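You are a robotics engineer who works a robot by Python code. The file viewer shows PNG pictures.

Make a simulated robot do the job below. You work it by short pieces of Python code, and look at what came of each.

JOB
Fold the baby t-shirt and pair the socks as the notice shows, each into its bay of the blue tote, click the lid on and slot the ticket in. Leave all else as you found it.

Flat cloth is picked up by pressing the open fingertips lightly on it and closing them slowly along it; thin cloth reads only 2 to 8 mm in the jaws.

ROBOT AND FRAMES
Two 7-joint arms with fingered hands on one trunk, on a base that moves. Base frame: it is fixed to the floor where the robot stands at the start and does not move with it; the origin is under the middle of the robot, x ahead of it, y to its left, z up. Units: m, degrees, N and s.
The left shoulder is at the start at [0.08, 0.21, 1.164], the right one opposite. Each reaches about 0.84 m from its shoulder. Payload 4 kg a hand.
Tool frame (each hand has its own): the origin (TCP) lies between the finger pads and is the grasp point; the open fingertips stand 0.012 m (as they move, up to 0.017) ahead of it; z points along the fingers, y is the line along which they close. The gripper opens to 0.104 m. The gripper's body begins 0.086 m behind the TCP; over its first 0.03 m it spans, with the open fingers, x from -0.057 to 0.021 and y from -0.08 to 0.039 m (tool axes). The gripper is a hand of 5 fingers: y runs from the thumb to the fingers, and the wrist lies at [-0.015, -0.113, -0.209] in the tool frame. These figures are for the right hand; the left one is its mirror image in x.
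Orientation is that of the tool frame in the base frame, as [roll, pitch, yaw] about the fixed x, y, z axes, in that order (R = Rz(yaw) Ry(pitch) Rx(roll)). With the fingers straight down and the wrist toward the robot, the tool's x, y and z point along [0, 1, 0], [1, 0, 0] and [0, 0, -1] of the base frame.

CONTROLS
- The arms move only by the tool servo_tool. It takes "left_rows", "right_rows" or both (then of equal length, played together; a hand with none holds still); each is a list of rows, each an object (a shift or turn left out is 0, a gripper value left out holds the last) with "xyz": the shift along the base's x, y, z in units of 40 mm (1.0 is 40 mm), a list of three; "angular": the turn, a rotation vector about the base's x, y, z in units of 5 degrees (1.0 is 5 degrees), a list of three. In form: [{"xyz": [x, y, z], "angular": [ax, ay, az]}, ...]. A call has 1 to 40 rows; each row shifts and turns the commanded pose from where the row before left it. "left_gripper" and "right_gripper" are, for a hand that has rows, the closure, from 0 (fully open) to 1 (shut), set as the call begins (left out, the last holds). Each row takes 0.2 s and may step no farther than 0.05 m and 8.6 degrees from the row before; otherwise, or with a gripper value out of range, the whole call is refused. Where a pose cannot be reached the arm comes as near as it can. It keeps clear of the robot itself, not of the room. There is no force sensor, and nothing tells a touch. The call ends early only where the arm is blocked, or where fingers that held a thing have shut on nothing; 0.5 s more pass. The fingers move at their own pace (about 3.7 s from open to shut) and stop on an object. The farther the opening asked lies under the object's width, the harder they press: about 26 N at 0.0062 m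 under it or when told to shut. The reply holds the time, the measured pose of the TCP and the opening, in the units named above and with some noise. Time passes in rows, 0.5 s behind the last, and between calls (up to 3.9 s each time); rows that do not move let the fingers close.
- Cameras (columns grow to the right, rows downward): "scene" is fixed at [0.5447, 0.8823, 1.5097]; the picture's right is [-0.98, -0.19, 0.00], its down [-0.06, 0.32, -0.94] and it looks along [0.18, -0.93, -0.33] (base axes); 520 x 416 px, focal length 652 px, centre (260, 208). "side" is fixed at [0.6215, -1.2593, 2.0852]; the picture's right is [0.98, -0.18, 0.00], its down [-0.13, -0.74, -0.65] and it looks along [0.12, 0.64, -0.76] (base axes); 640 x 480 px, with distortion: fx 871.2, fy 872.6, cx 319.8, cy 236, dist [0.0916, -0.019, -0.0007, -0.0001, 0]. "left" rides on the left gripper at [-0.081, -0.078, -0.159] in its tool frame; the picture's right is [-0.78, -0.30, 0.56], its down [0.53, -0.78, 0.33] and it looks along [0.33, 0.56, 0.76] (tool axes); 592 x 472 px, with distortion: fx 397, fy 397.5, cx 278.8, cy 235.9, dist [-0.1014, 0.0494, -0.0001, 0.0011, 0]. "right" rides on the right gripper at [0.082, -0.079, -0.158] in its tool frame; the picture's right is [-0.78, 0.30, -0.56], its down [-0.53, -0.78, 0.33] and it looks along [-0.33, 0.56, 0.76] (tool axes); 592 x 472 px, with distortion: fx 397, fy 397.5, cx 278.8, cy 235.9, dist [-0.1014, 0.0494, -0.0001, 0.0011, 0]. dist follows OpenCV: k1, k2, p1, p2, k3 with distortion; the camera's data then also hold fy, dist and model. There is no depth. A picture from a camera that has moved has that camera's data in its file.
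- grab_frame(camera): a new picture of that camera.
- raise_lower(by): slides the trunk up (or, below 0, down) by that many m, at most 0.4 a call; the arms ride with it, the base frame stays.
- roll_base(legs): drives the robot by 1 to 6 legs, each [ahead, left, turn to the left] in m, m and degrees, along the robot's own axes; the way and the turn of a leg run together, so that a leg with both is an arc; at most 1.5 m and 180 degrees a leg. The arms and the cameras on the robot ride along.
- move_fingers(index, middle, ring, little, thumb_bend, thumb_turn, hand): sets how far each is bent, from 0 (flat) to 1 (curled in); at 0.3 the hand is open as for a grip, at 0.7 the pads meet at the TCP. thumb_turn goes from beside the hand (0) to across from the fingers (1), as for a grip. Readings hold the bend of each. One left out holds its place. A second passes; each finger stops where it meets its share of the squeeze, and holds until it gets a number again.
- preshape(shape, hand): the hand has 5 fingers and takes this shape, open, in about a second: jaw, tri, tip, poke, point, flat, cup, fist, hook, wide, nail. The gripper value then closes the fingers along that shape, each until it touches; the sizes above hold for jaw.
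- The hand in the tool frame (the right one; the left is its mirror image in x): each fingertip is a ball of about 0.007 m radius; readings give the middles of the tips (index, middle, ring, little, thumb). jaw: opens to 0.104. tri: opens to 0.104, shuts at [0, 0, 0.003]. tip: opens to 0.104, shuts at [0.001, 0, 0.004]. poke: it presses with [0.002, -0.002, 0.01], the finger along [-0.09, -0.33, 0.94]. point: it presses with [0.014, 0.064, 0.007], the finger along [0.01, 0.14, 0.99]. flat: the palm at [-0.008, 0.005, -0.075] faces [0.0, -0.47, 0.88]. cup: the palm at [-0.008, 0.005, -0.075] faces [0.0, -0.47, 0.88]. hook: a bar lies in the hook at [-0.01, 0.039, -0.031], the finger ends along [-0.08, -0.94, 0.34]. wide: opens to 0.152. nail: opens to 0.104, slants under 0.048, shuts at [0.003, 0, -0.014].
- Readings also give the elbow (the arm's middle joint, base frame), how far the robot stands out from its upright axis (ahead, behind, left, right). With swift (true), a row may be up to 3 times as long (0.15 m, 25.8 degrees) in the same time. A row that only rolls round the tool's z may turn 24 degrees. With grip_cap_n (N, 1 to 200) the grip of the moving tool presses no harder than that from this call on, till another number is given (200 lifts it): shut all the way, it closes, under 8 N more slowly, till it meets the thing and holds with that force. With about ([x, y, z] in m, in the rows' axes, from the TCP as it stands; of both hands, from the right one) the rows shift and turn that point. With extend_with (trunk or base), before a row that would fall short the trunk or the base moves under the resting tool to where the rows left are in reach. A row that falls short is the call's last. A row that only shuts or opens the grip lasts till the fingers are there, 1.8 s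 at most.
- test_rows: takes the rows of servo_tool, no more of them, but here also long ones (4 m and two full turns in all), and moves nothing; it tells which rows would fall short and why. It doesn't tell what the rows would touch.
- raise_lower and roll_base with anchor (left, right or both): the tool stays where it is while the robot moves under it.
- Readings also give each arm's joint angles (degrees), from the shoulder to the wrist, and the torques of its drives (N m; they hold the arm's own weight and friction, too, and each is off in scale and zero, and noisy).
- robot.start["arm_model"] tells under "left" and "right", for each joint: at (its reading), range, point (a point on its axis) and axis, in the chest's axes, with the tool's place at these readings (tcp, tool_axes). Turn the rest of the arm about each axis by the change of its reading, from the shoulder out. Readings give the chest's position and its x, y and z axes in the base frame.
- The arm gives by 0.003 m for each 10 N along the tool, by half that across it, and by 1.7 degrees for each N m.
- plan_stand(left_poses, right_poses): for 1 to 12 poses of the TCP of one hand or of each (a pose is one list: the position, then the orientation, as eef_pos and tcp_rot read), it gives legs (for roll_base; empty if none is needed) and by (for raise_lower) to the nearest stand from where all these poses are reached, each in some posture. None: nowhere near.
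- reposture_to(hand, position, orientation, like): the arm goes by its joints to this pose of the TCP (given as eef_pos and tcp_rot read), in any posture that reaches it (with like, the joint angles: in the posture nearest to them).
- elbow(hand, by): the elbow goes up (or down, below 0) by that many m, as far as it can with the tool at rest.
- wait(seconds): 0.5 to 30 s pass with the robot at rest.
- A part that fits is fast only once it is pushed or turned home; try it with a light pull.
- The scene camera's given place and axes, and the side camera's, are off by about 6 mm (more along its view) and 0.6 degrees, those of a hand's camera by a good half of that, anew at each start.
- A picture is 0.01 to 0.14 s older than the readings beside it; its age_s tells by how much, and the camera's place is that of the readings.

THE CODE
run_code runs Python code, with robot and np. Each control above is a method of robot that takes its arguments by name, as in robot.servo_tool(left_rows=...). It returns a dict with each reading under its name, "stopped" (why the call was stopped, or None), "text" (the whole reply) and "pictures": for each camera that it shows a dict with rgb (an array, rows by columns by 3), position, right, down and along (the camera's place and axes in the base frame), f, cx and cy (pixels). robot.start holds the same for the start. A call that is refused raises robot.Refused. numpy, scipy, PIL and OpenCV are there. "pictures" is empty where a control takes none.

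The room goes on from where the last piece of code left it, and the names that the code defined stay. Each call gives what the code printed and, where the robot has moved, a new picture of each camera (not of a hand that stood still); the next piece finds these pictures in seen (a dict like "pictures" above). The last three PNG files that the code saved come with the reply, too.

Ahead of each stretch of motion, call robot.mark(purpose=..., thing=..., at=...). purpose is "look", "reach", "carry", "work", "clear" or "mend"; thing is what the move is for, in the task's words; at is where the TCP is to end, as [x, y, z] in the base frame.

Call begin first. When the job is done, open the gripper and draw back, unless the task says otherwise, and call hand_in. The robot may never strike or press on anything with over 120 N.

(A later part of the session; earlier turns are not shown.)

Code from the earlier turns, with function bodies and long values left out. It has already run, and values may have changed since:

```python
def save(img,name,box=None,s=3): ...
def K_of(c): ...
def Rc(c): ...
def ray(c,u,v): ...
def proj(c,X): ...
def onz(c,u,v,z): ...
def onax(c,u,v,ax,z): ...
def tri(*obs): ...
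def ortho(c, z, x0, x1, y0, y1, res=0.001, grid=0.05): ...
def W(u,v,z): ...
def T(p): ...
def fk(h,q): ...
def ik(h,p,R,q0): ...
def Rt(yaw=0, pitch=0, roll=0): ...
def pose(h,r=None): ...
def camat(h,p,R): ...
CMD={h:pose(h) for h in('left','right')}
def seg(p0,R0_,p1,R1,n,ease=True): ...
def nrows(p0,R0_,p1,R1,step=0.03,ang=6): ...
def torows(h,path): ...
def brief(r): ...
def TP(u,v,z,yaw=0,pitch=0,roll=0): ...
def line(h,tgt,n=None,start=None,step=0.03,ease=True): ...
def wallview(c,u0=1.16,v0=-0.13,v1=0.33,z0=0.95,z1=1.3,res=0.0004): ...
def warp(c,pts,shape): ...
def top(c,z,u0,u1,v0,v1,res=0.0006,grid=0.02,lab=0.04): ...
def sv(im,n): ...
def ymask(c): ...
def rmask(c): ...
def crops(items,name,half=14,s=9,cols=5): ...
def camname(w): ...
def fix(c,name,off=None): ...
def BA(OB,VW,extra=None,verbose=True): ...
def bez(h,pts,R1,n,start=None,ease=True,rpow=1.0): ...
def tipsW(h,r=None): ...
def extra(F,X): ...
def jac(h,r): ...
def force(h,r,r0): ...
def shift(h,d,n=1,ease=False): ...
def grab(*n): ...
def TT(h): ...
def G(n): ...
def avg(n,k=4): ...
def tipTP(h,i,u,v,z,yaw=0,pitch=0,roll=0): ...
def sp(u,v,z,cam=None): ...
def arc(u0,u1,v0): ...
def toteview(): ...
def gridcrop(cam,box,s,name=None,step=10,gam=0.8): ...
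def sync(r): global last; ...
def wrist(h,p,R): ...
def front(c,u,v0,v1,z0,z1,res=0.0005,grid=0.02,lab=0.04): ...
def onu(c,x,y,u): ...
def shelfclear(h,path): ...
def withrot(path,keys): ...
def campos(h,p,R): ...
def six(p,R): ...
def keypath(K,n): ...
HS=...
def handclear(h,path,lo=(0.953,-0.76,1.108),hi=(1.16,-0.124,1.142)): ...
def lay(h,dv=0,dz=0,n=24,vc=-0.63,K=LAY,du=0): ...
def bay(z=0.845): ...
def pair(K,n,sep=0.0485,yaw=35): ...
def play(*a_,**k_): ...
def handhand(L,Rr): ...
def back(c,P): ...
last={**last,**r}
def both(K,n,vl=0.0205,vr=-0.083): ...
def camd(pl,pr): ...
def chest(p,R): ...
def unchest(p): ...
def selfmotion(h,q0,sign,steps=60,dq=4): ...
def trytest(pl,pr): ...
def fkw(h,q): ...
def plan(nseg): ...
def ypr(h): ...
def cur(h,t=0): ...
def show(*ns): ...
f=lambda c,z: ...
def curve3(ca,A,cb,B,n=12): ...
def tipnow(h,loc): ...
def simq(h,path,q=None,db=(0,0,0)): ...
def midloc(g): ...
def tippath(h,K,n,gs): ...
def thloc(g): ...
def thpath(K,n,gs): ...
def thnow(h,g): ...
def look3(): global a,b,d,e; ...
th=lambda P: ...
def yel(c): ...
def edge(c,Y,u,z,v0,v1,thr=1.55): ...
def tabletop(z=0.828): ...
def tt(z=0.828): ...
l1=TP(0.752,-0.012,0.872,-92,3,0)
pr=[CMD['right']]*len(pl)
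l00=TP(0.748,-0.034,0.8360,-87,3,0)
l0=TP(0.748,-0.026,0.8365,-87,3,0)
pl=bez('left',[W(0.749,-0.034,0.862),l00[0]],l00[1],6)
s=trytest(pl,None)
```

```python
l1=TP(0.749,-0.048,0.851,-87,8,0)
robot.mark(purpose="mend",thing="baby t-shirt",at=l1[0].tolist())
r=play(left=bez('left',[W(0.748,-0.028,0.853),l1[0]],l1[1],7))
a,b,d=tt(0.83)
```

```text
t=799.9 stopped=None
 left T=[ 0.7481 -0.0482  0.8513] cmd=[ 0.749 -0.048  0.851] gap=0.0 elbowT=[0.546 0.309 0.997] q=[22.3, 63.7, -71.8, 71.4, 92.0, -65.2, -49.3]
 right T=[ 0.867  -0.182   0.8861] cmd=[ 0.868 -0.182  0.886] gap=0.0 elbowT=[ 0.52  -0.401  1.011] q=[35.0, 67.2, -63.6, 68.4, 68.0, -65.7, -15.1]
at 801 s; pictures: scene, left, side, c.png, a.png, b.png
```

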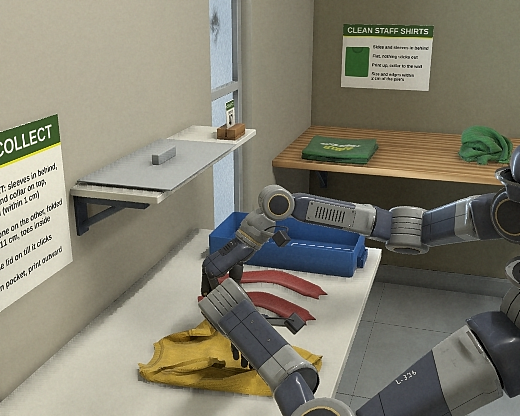

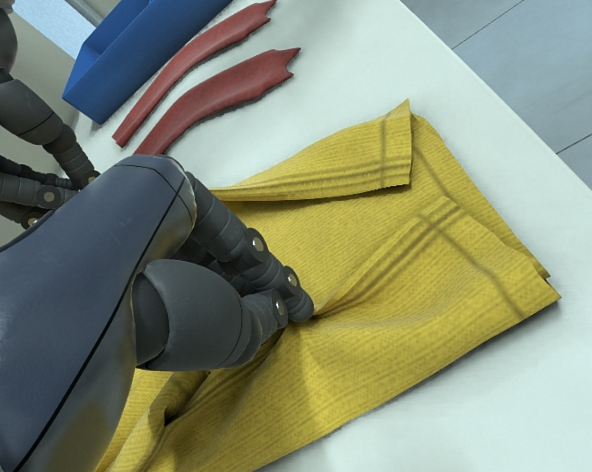

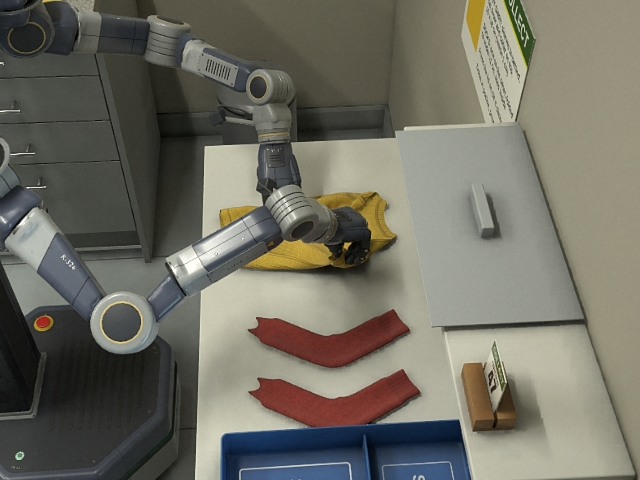

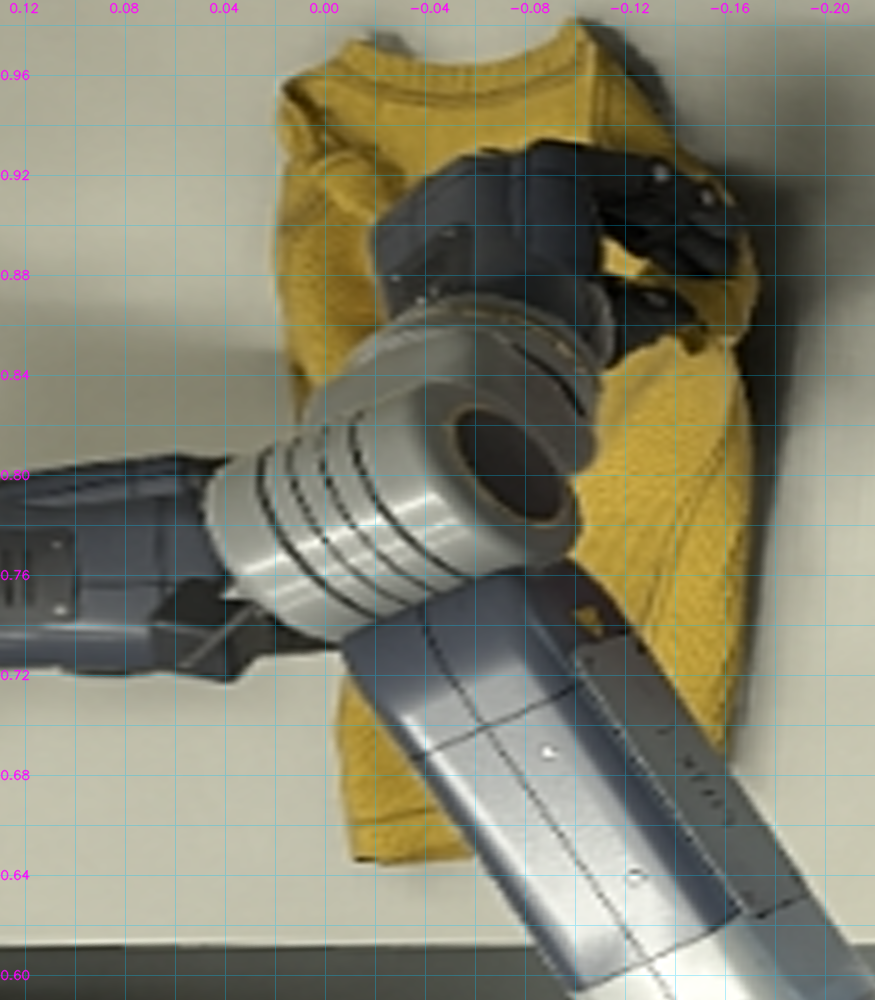

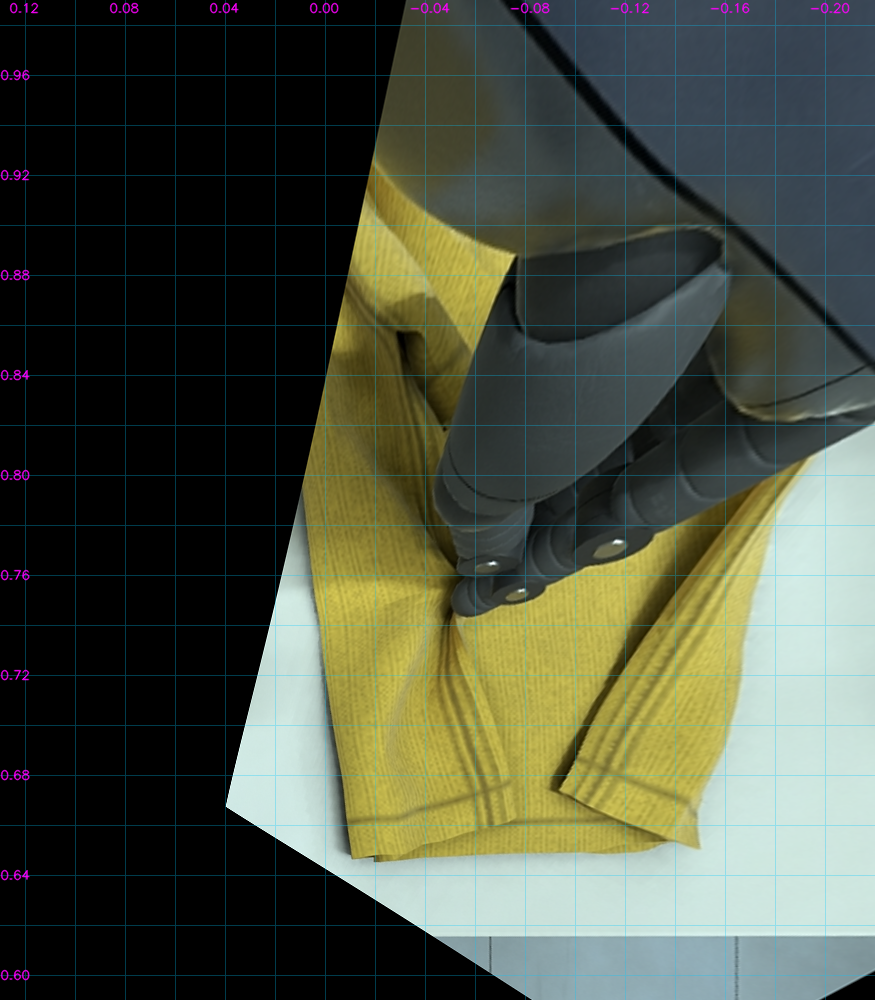

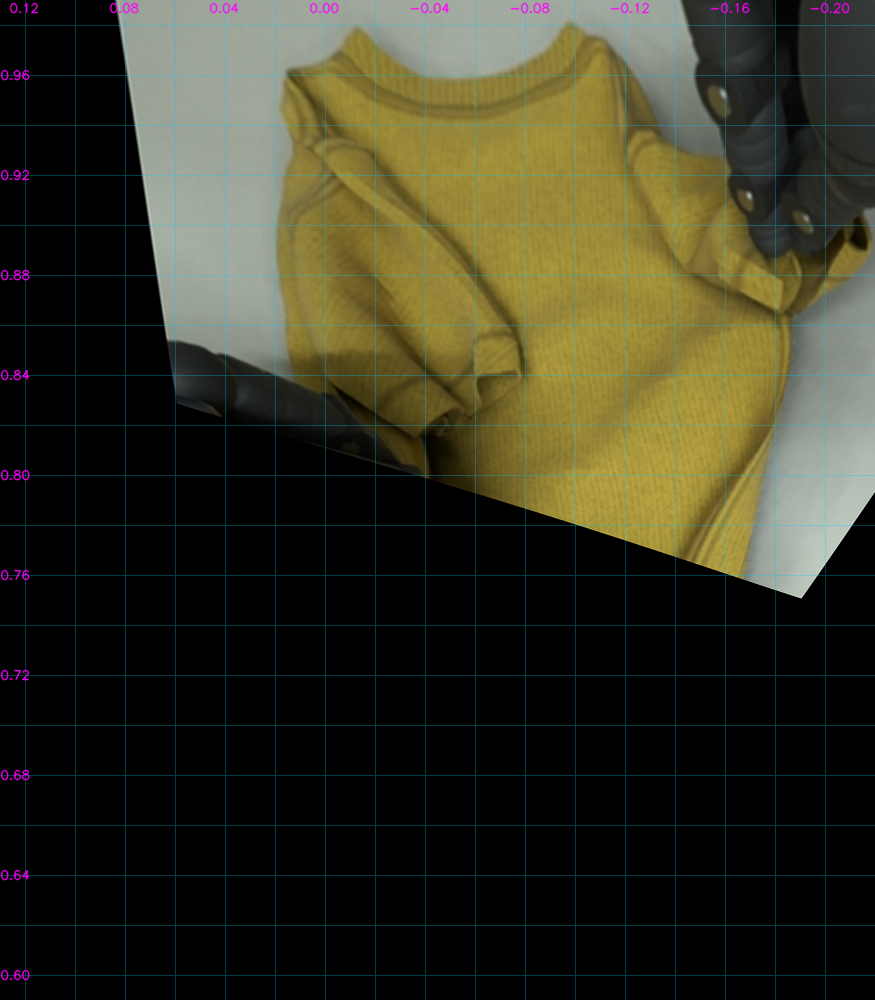

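```python
l1=TP(0.749,-0.050,0.848,-87,6,0);l2=TP(0.749,-0.053,0.849,-87,6,0)
l3=TP(0.822,-0.042,0.882,-104,3,0)
pl=line('left',l1,n=2)
pl2=line('left',l2,n=4,start=l1,ease=False)+bez('left',[W(0.750,-0.072,0.856),W(0.77,-0.07,0.89),l3[0]],l3[1],11,start=l2)
pr=[CMD['right']]*len(pl+pl2)
s=trytest(pl+pl2,None);print(s,camd(pl+pl2,pr),handhand(pl+pl2,pr),simq('left',pl+pl2)[-1].round(0))
if 'every' in s and handhand(pl+pl2,pr)>0:
    robot.mark(purpose="mend",thing="baby t-shirt",at=l3[0].tolist())
    r=play(left=pl,quiet=True)
    r=play(left=pl2,lg=0.70)
    a,b,d=tt(0.83)
```

```text
every row is in reach 0.21 0.048 [  2.  79. -65.  30. 102. -84. -80.   0.]
t=811.2 stopped=None
 left T=[ 0.8218 -0.0408  0.8823] cmd=[ 0.822 -0.042  0.882] gap=0.0302 elbowT=[0.598 0.219 1.067] q=[2.2, 78.5, -64.9, 30.3, 102.0, -84.4, -79.9]
 right T=[ 0.867  -0.1822  0.8861] cmd=[ 0.868 -0.182  0.886] gap=0.0 elbowT=[ 0.52  -0.401  1.011] q=[35.1, 67.2, -63.5, 68.5, 68.0, -65.7, -15.1]
at 811 s; pictures: scene, left, side, c.png, a.png, b.png
```

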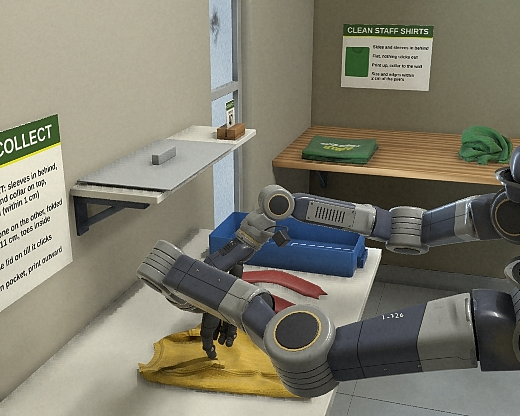

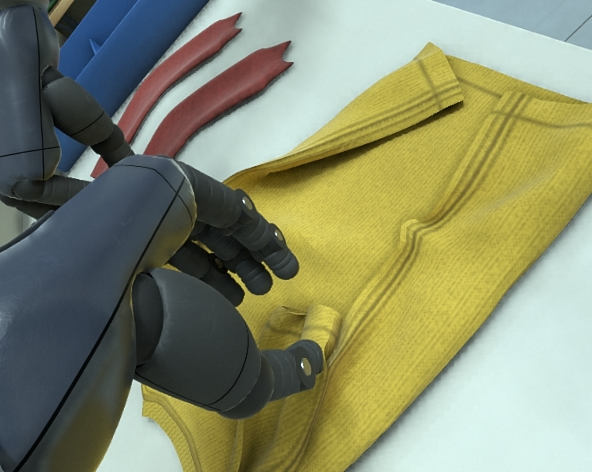

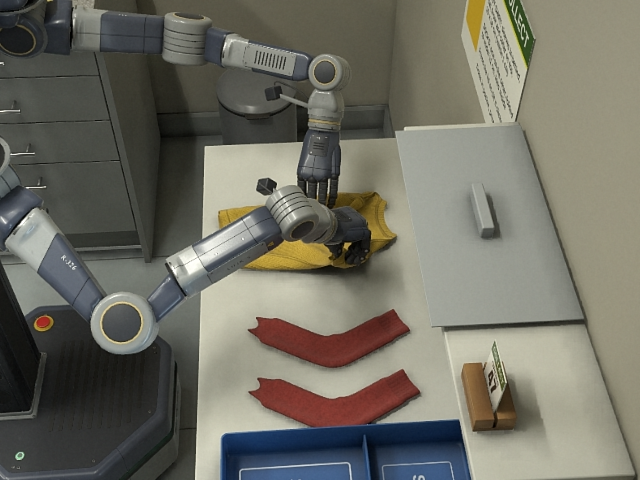

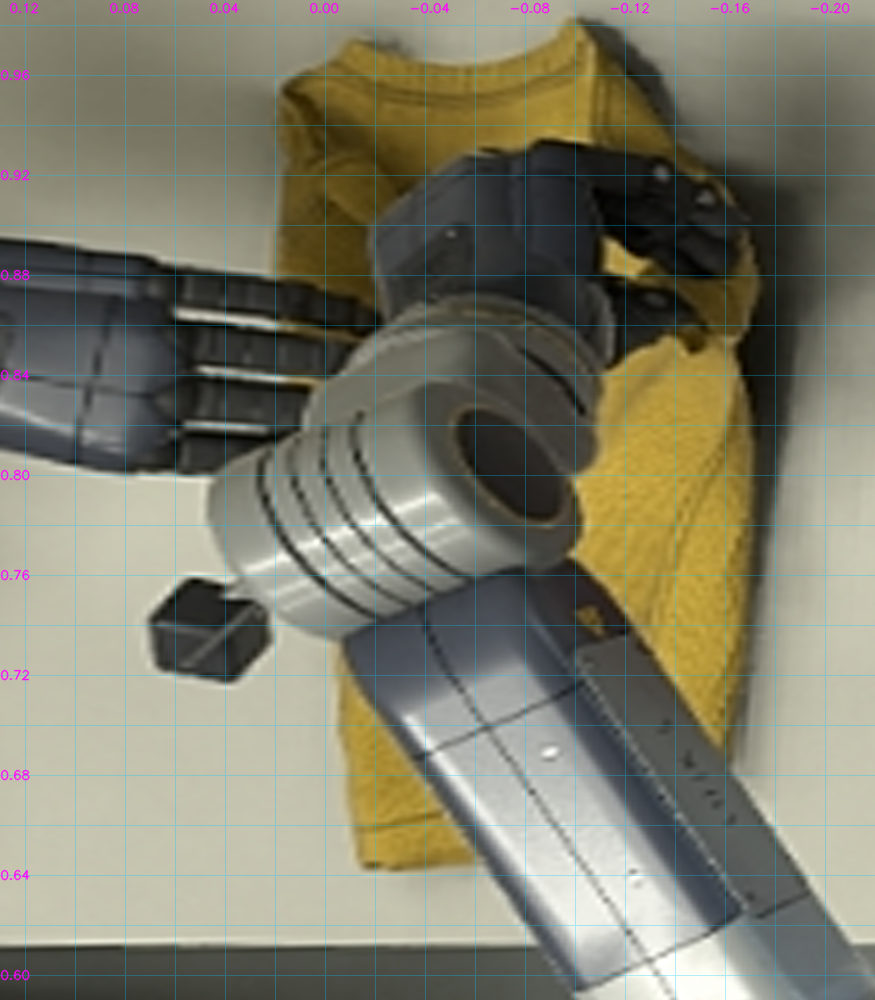

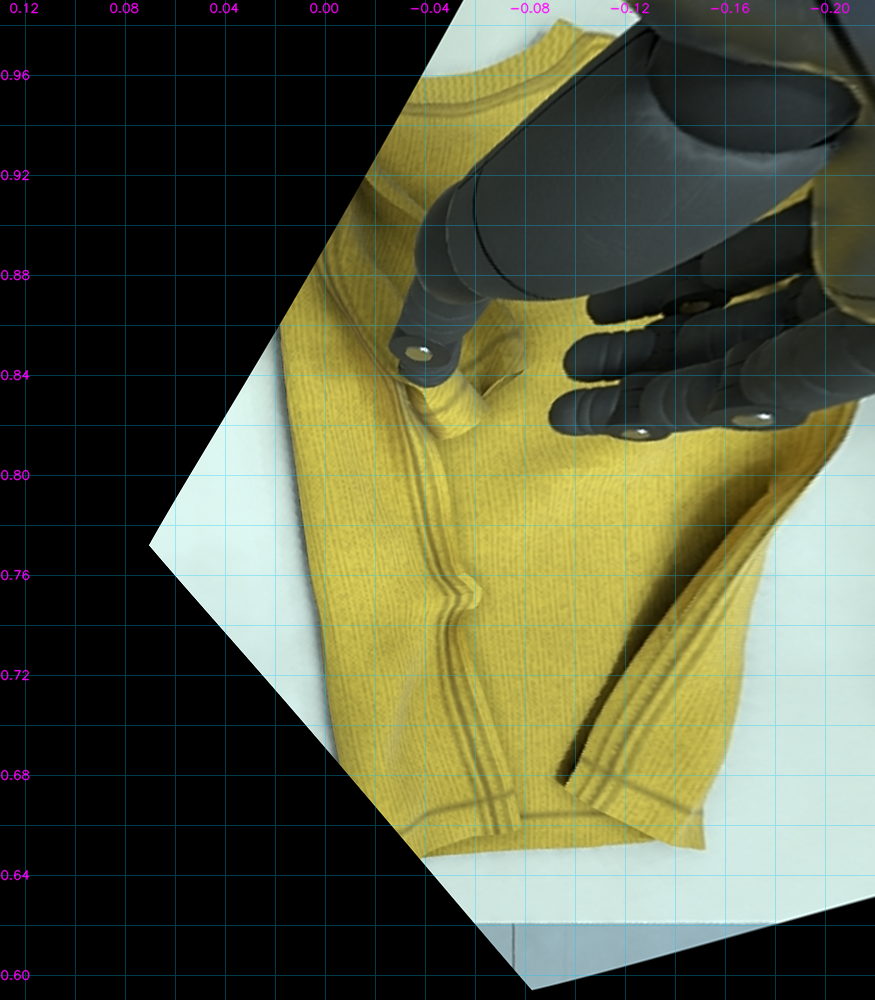

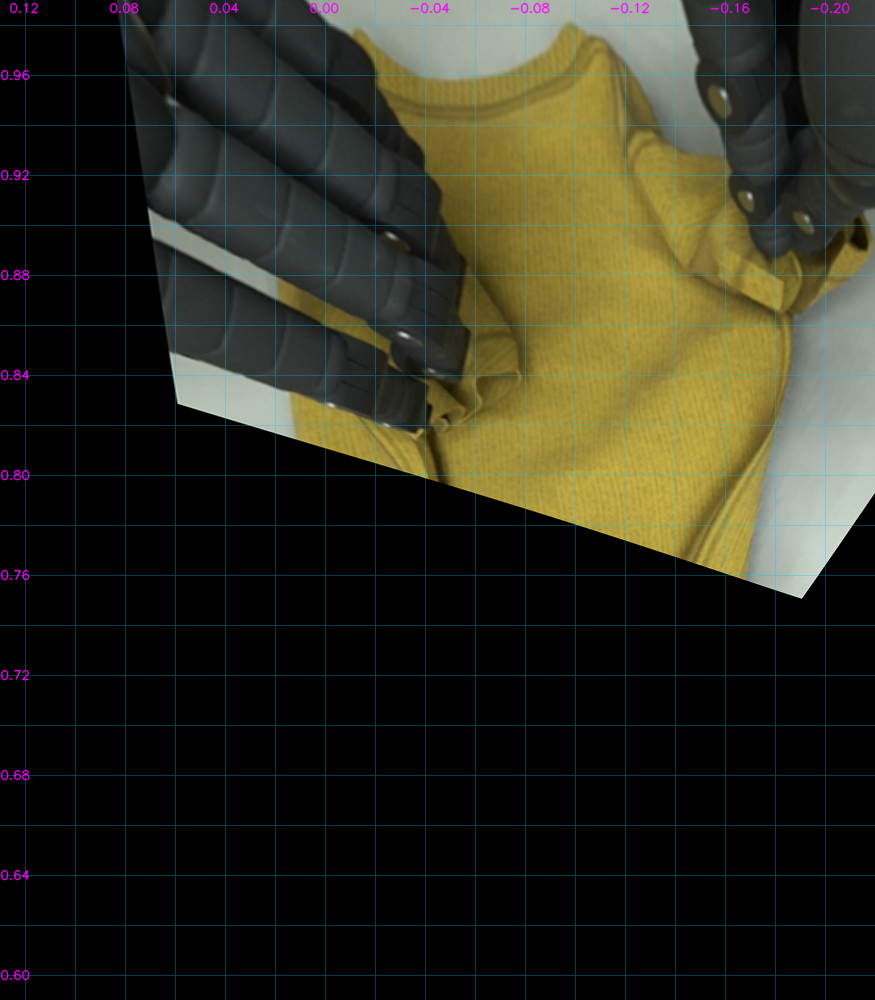

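```python
l00=TP(0.860,-0.0605,0.8368,-65,3,0);l0=TP(0.8566,-0.053,0.8372,-65,3,0)
l1=TP(0.862,-0.095,0.856,-70,8,0)
pl=bez('left',[W(0.858,-0.058,0.884),W(0.860,-0.0605,0.865),l00[0]],l00[1],10,rpow=1.5)
PL=pl+[l0]+line('left',l1,n=5,start=l0)
pr=[CMD['right']]*len(PL)
s=trytest(PL,None);print(s,camd(PL,pr),handhand(PL,pr),simq('left',PL)[[9,-1]].round(0))
if 'every' in s and handhand(PL,pr)>-0.005:
    robot.mark(purpose="mend",thing="baby t-shirt",at=l0[0].tolist())
    r=play(left=pl,quiet=True)
    a0,b0=avg('left',3),avg('right',3)
    save(np.hstack([a0['rgb'][130:450,160:480],b0['rgb'][130:450,272:592]]),'a.png',None,2.5)
```

```text
every row is in reach 0.145 0.021 [[  8.  72. -72.  47.  87. -55. -36.   0.]
 [  4.  72. -68.  43.  92. -55. -44.   0.]]
at 814 s; pictures: scene, left, side, a.png
```

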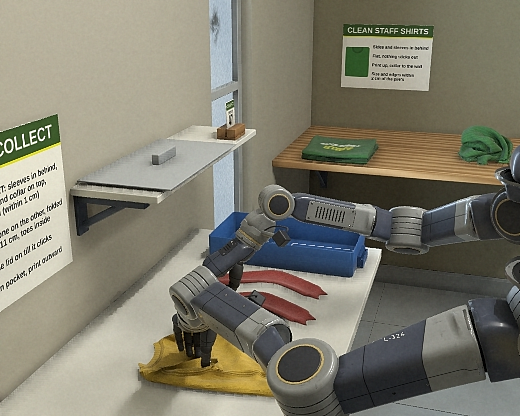

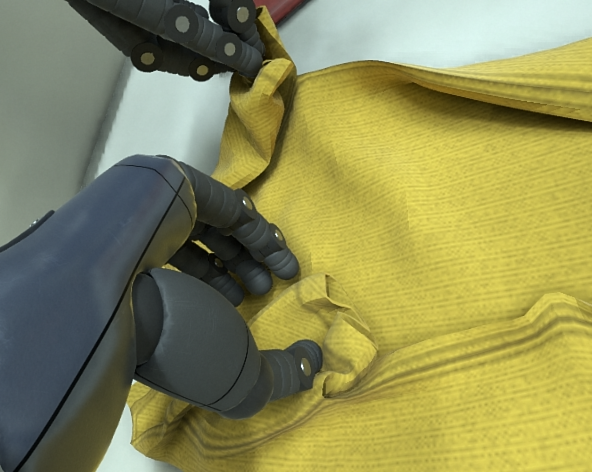

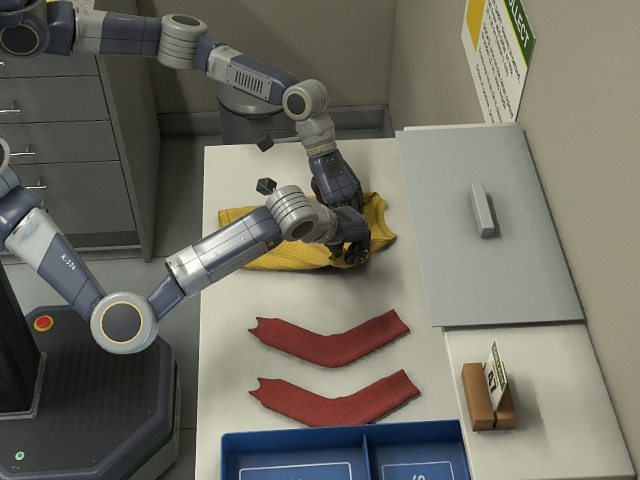

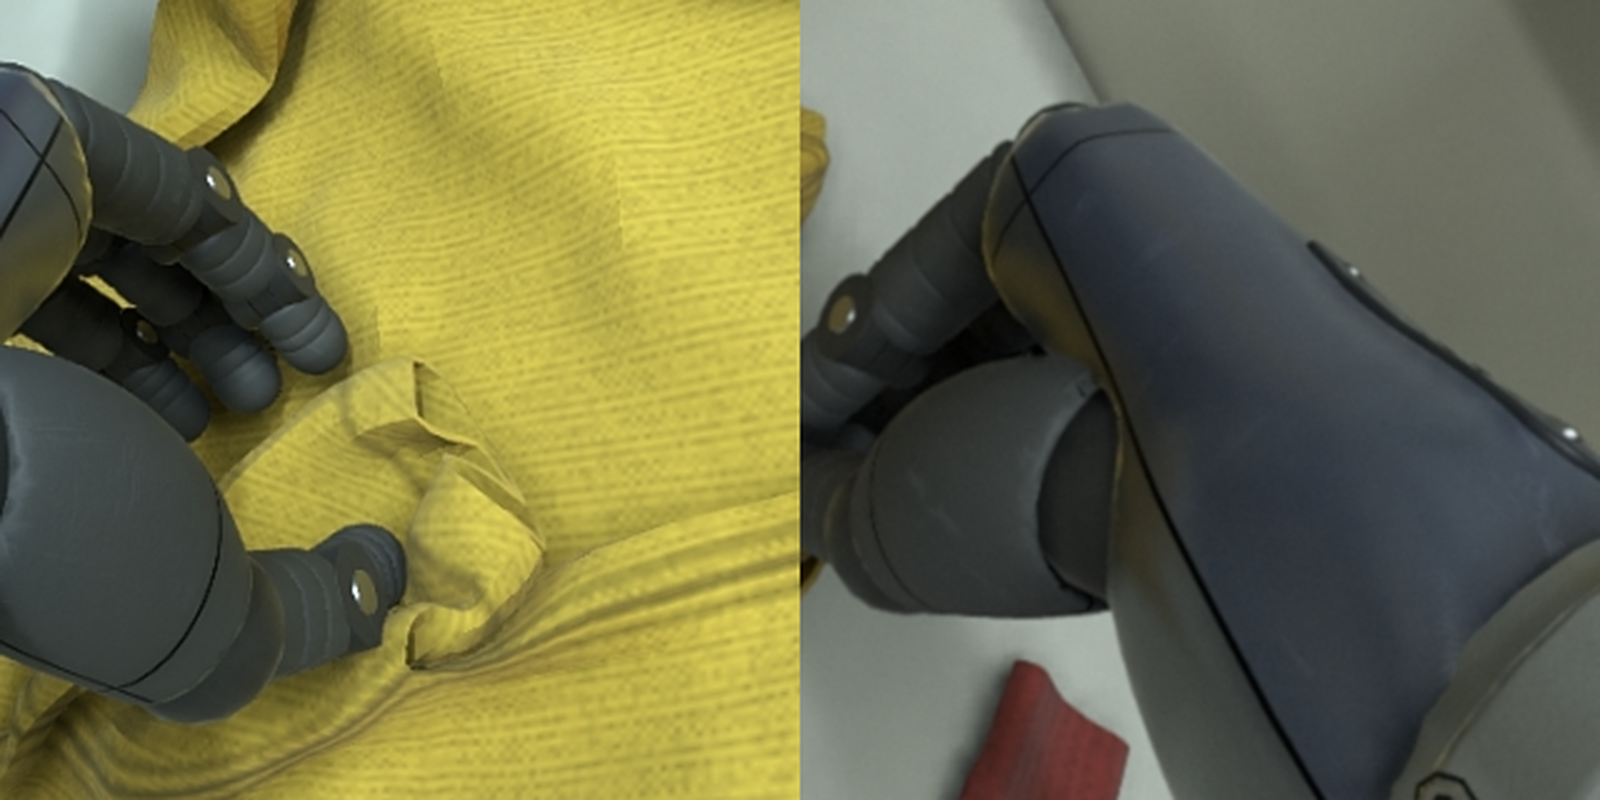

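```python
r=play(left=line('left',l0,n=4,ease=False)+[l0]*3,lg=1,quiet=True)
a0=avg('left',2)
l1=TP(0.860,-0.090,0.858,-70,8,0)
r=play(left=bez('left',[W(0.857,-0.058,0.862),l1[0]],l1[1],8))
a,b,d=tt(0.83)
```

```text
t=817.7 stopped=None
 left T=[ 0.8601 -0.0889  0.8579] cmd=[ 0.86  -0.09   0.858] gap=0.0 elbowT=[0.588 0.238 1.038] q=[5.8, 72.4, -69.7, 44.7, 92.3, -55.0, -43.5]
 right T=[ 0.867  -0.182   0.8862] cmd=[ 0.868 -0.182  0.886] gap=0.0 elbowT=[ 0.52  -0.401  1.011] q=[35.1, 67.2, -63.6, 68.5, 68.0, -65.7, -15.1]
at 818 s; pictures: scene, left, side, c.png, a.png, b.png
```

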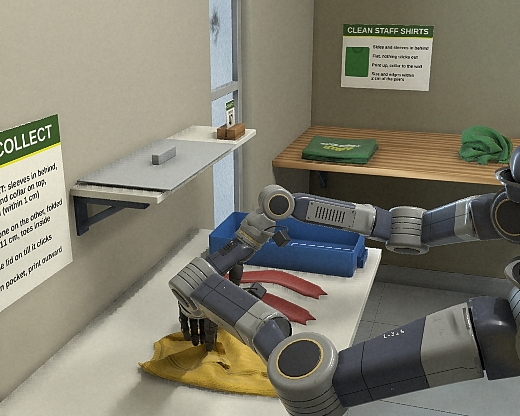

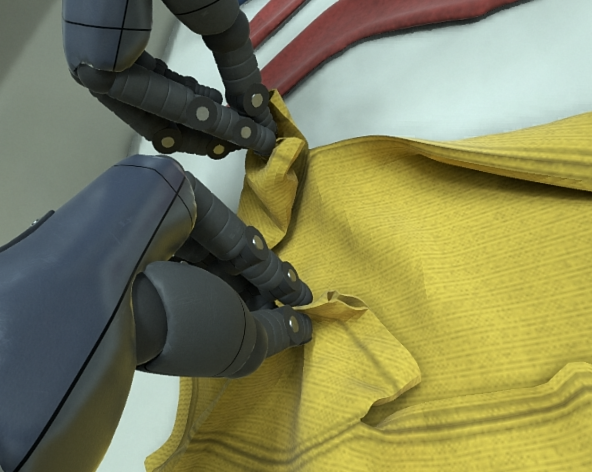

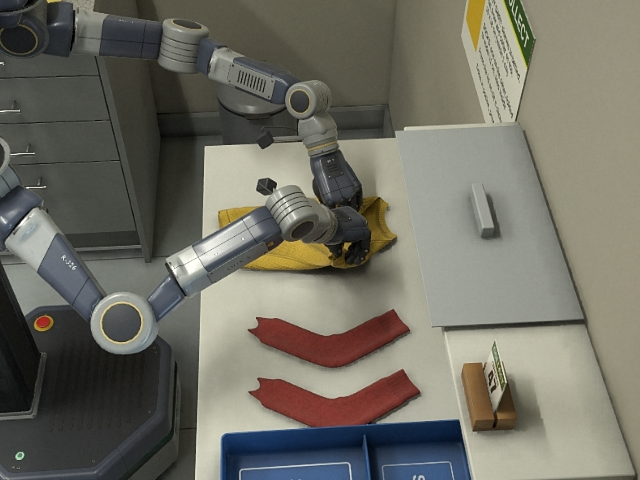

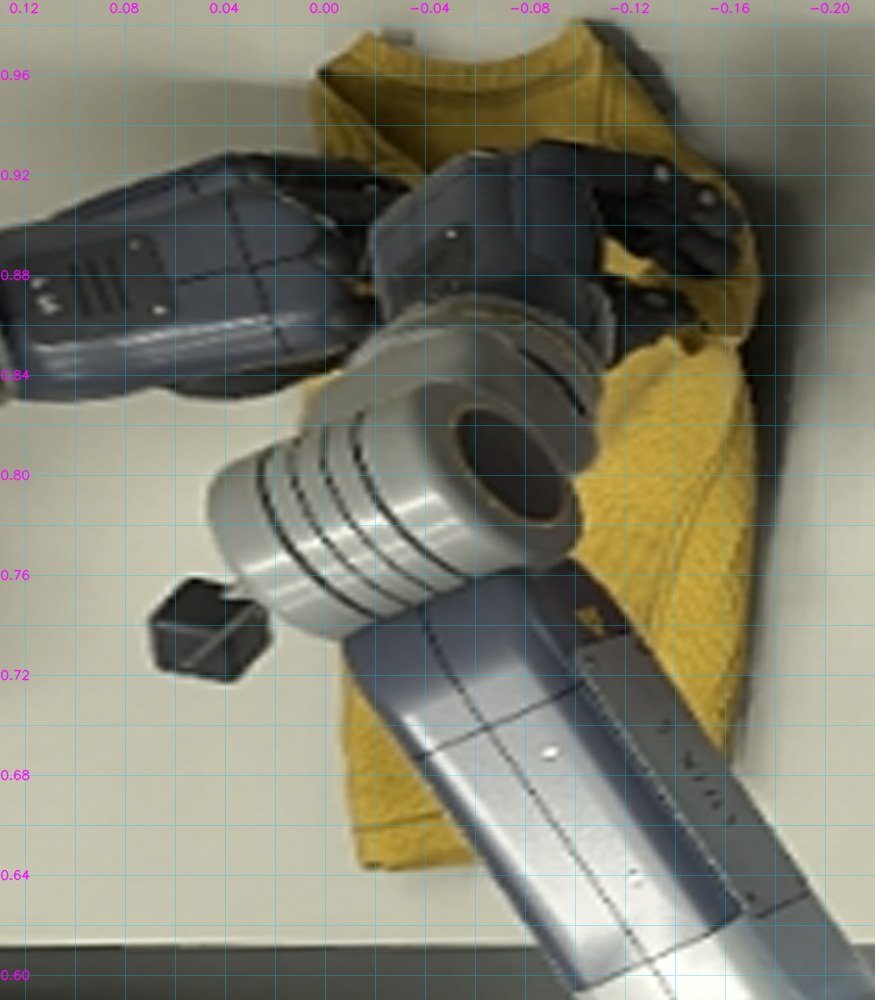

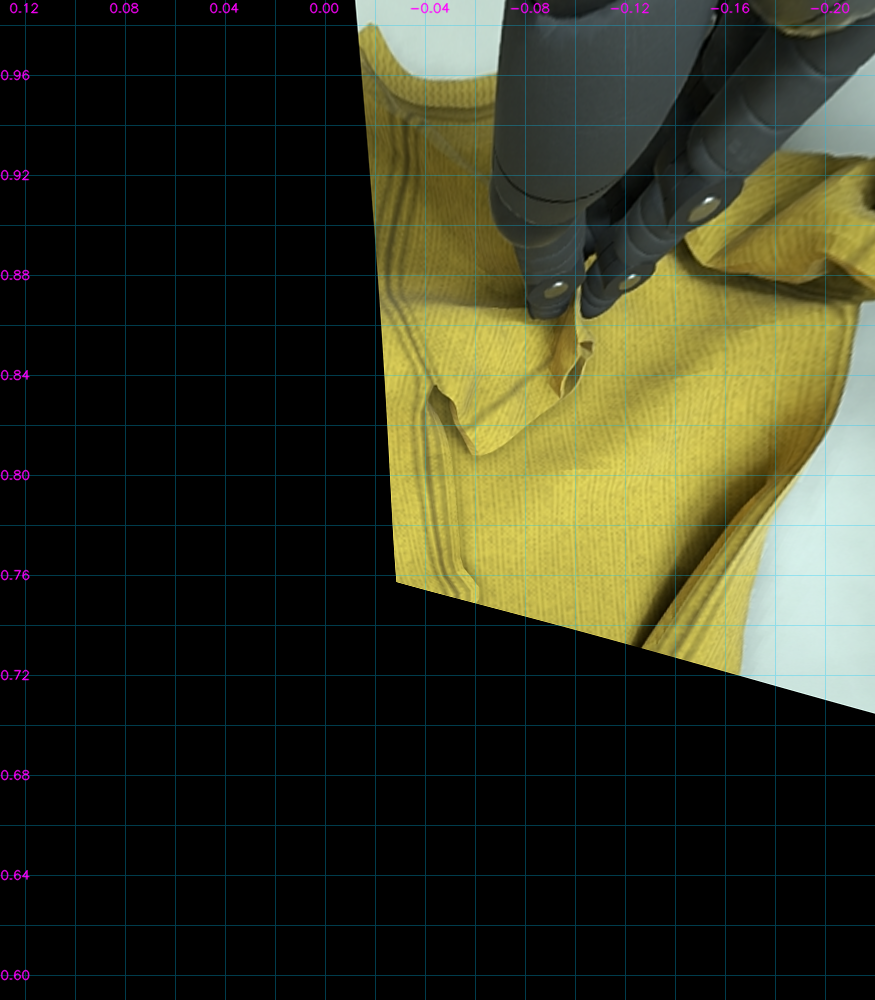

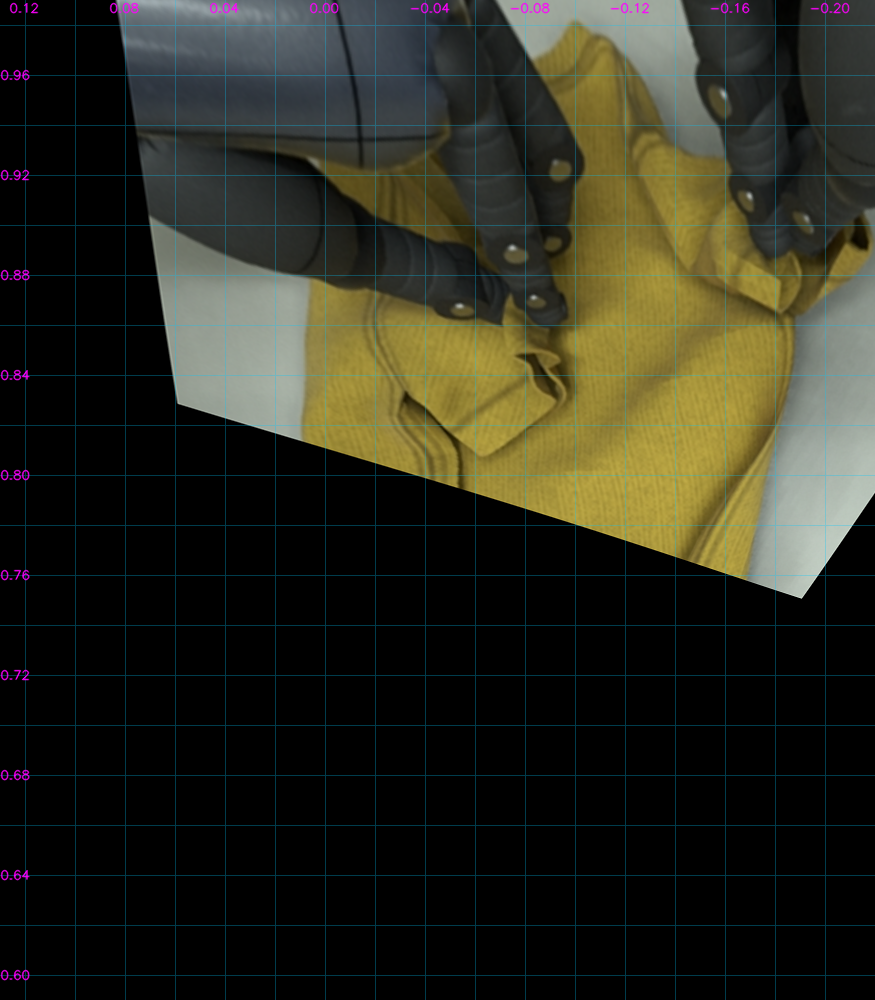

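```python
l1=TP(0.865,-0.096,0.849,-70,8,0);l2=TP(0.866,-0.099,0.849,-70,8,0);l3=TP(0.872,-0.112,0.853,-70,10,0)
l4=TP(0.76,0.10,0.935,-70,5,0)
pl=line('left',l1,n=3)
pl2=line('left',l2,n=4,start=l1,ease=False)+line('left',l3,n=3,start=l2,ease=False)+bez('left',[W(0.872,-0.112,0.915),W(0.85,-0.03,0.93),l4[0]],l4[1],14,start=l3)
pr=[CMD['right']]*len(pl+pl2)
s=trytest(pl+pl2,None);print(s,camd(pl+pl2,pr),handhand(pl+pl2,pr),[handhand([x],[CMD['right']]) for x in pl+pl2])
if 'every' in s and handhand(pl+pl2,pr)>-0.004:
    r=play(left=pl,quiet=True)
    robot.mark(purpose="clear",thing="baby t-shirt",at=l4[0].tolist())
    r=play(left=pl2,lg=0.74)
    a,b,d=tt(0.83)
```

```text
every row is in reach 0.132 -0.0 [np.float64(0.024), np.float64(0.023), np.float64(0.023), np.float64(0.023), np.float64(0.022), np.float64(0.022), np.float64(0.021), np.float64(0.017), np.float64(0.013), np.float64(0.01), np.float64(0.004), np.float64(-0.0), np.float64(0.0), np.float64(0.007), np.float64(0.02), np.float64(0.036), np.float64(0.052), np.float64(0.074), np.float64(0.1), np.float64(0.128), np.float64(0.153), np.float64(0.172), np.float64(0.189), np.float64(0.203)]
t=824.6 stopped=None
 left T=[0.7595 0.1018 0.9352] cmd=[0.76  0.1   0.935] gap=0.0286 elbowT=[0.498 0.403 1.041] q=[44.5, 73.0, -70.2, 84.1, 94.5, -72.4, -36.3]
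 right T=[ 0.8669 -0.1815  0.8863] cmd=[ 0.868 -0.182  0.886] gap=0.0 elbowT=[ 0.52  -0.401  1.011] q=[35.0, 67.2, -63.5, 68.4, 68.0, -65.7, -15.1]
at 825 s; pictures: scene, left, side, c.png, a.png, b.png
```

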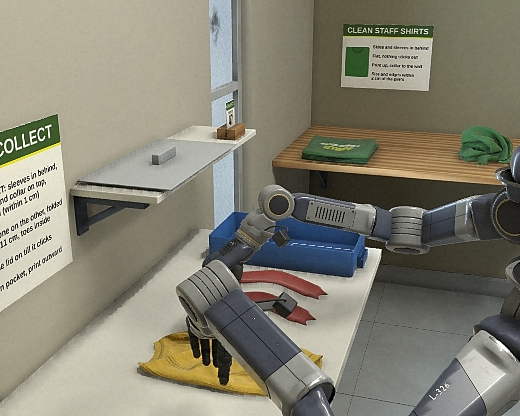

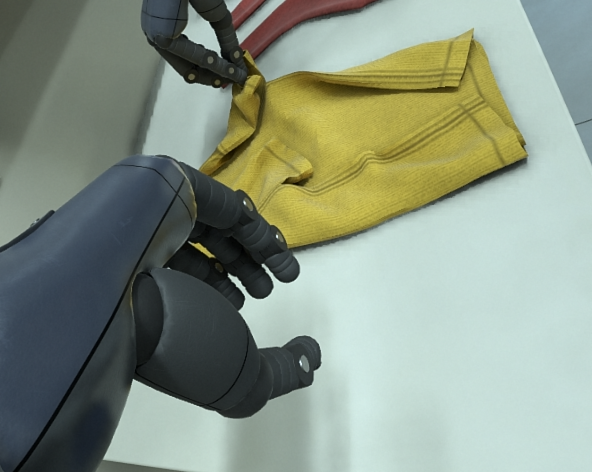

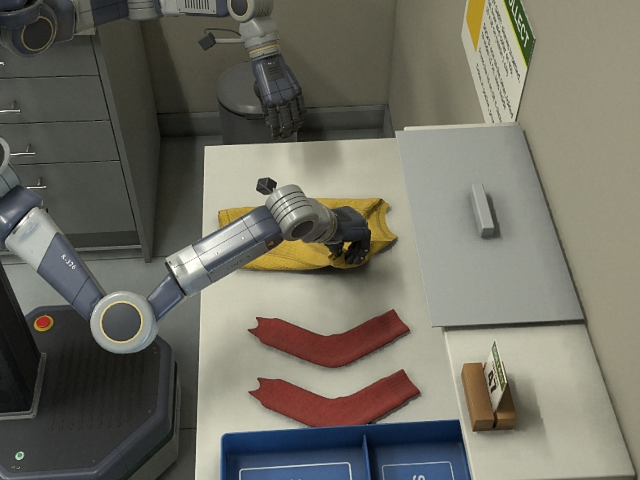

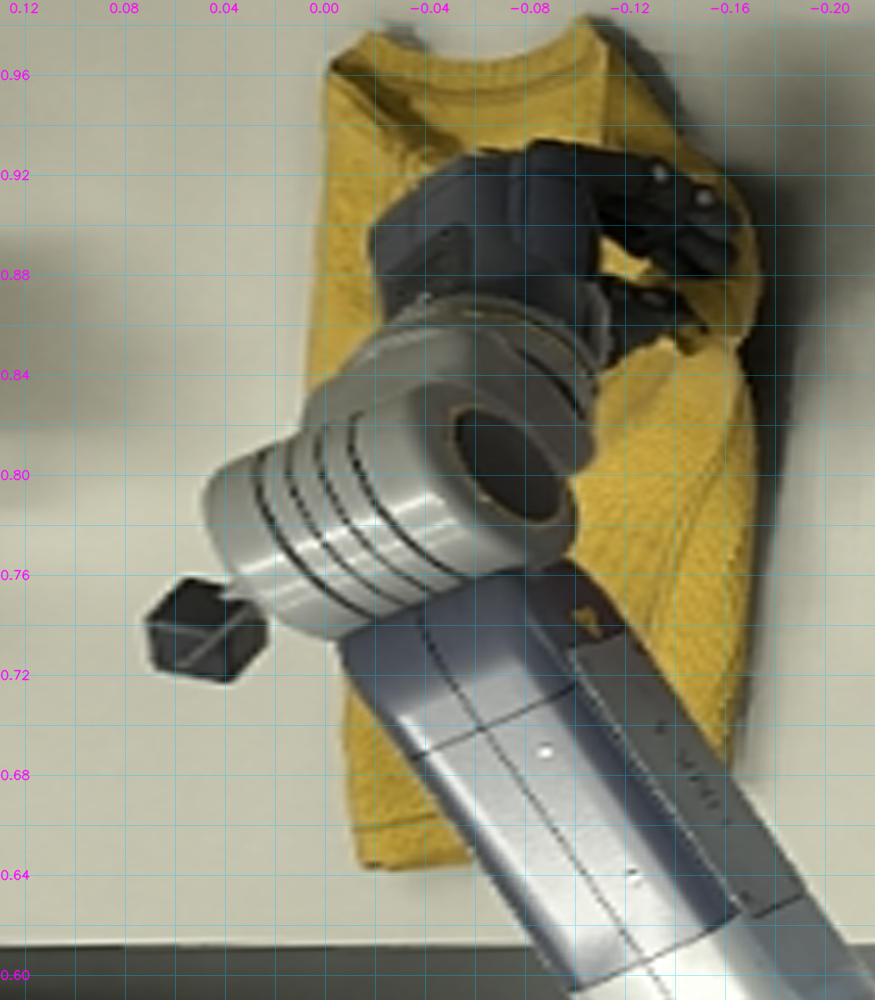

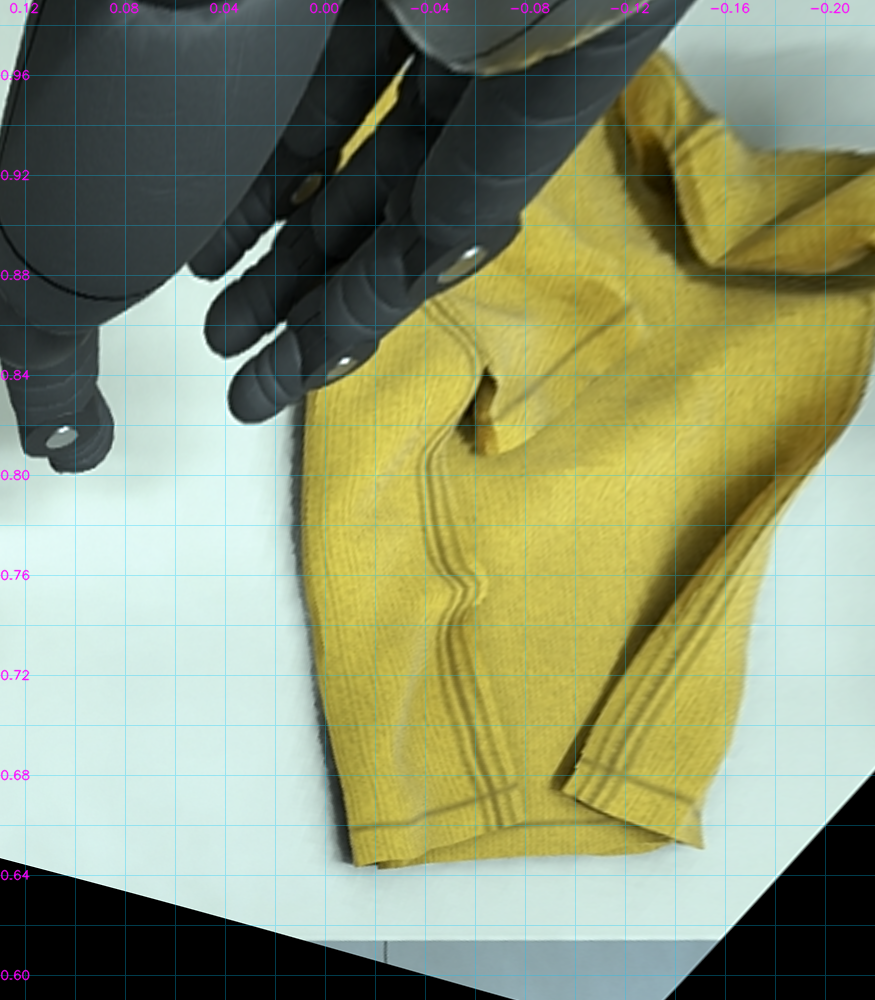

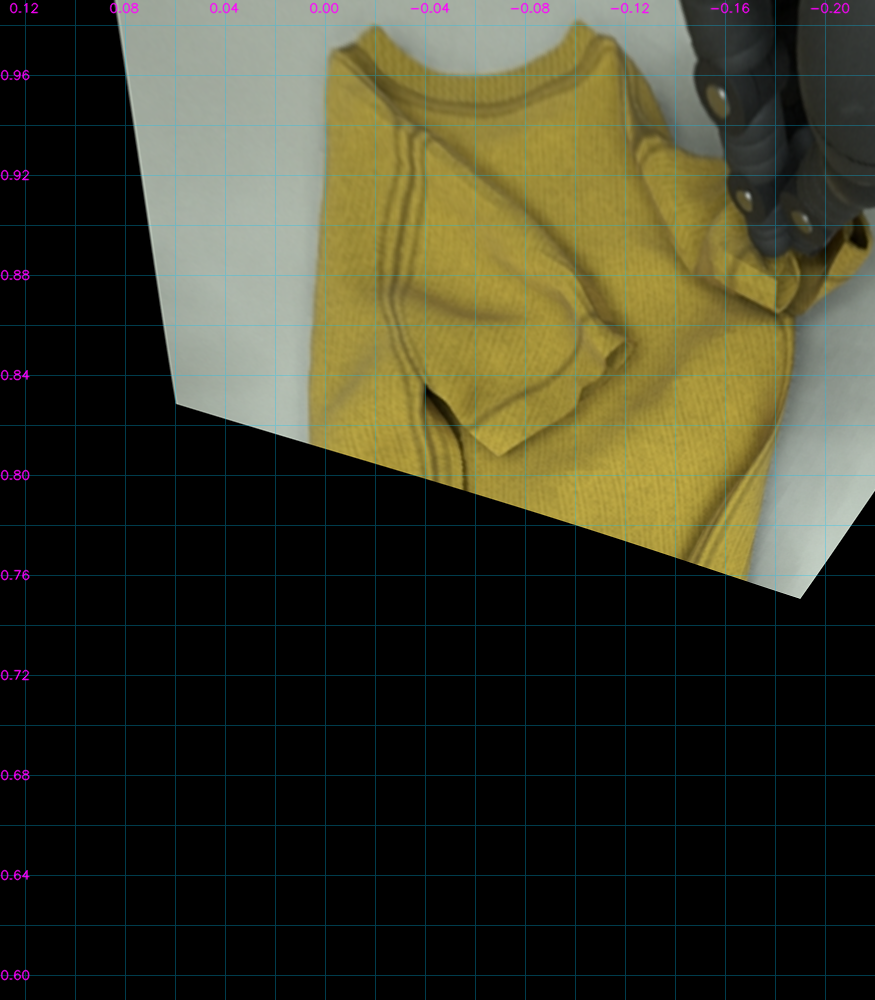

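```python
r1=TP(0.843,-0.046,0.862,-32,3,0)
pr=bez('right',[W(0.864,-0.15,0.915),W(0.850,-0.085,0.915),r1[0]],r1[1],16)
l4=TP(0.73,0.15,0.93,-72,5,0)
pl=line('left',l4,n=10)+[l4]*6
s=trytest(pl,pr);print(s,camd(pl,pr),handhand(pl,pr),handclear('right',pr),simq('right',pr)[[5,10,15]].round(0))
print(HS)
if 'every' in s and handhand(pl,pr)>0.005 and handclear('right',pr)>0.01 and simq('right',pr)[:,1].min()>10:
    robot.mark(purpose="mend",thing="baby t-shirt",at=r1[0].tolist())
    r=play(left=pl,right=pr)
    a,b,d=tt(0.83)
```

```text
every row is in reach 0.244 0.04 0.087 [[ 30.  68. -67.  79.  45. -71.  26.   0.]
 [ 14.  68. -69.  76.  27. -87.  64.   0.]
 [  1.  68. -69.  64.  20. -96.  84.   0.]]
[((0.01, 0.035, -0.045), 0.013), ((-0.02, 0.035, -0.045), 0.013), ((-0.048, 0.035, -0.045), 0.013), ((0.008, 0.02, -0.1), 0.022), ((-0.04, 0.02, -0.1), 0.022), ((-0.015, -0.03, -0.15), 0.04), ((-0.015, -0.113, -0.209), 0.062), ((0.082, -0.079, -0.158), 0.028), ((0, -0.04, -0.07), 0.022), ((0, 0, 0), 0.015), ((-0.043, 0.01, -0.012), 0.009)]
t=829.0 stopped=None
 left T=[0.7297 0.1513 0.9298] cmd=[0.73 0.15 0.93] gap=0.0286 elbowT=[0.457 0.429 1.03 ] q=[54.0, 70.7, -70.2, 88.6, 97.4, -76.6, -42.6]
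 right T=[ 0.842  -0.046   0.8625] cmd=[ 0.843 -0.046  0.862] gap=0.0 elbowT=[ 0.583 -0.254  1.019] q=[1.2, 68.5, -70.2, 64.8, 21.7, -95.5, 85.0]
at 829 s; pictures: scene, right, left, side, c.png, a.png, b.png
```

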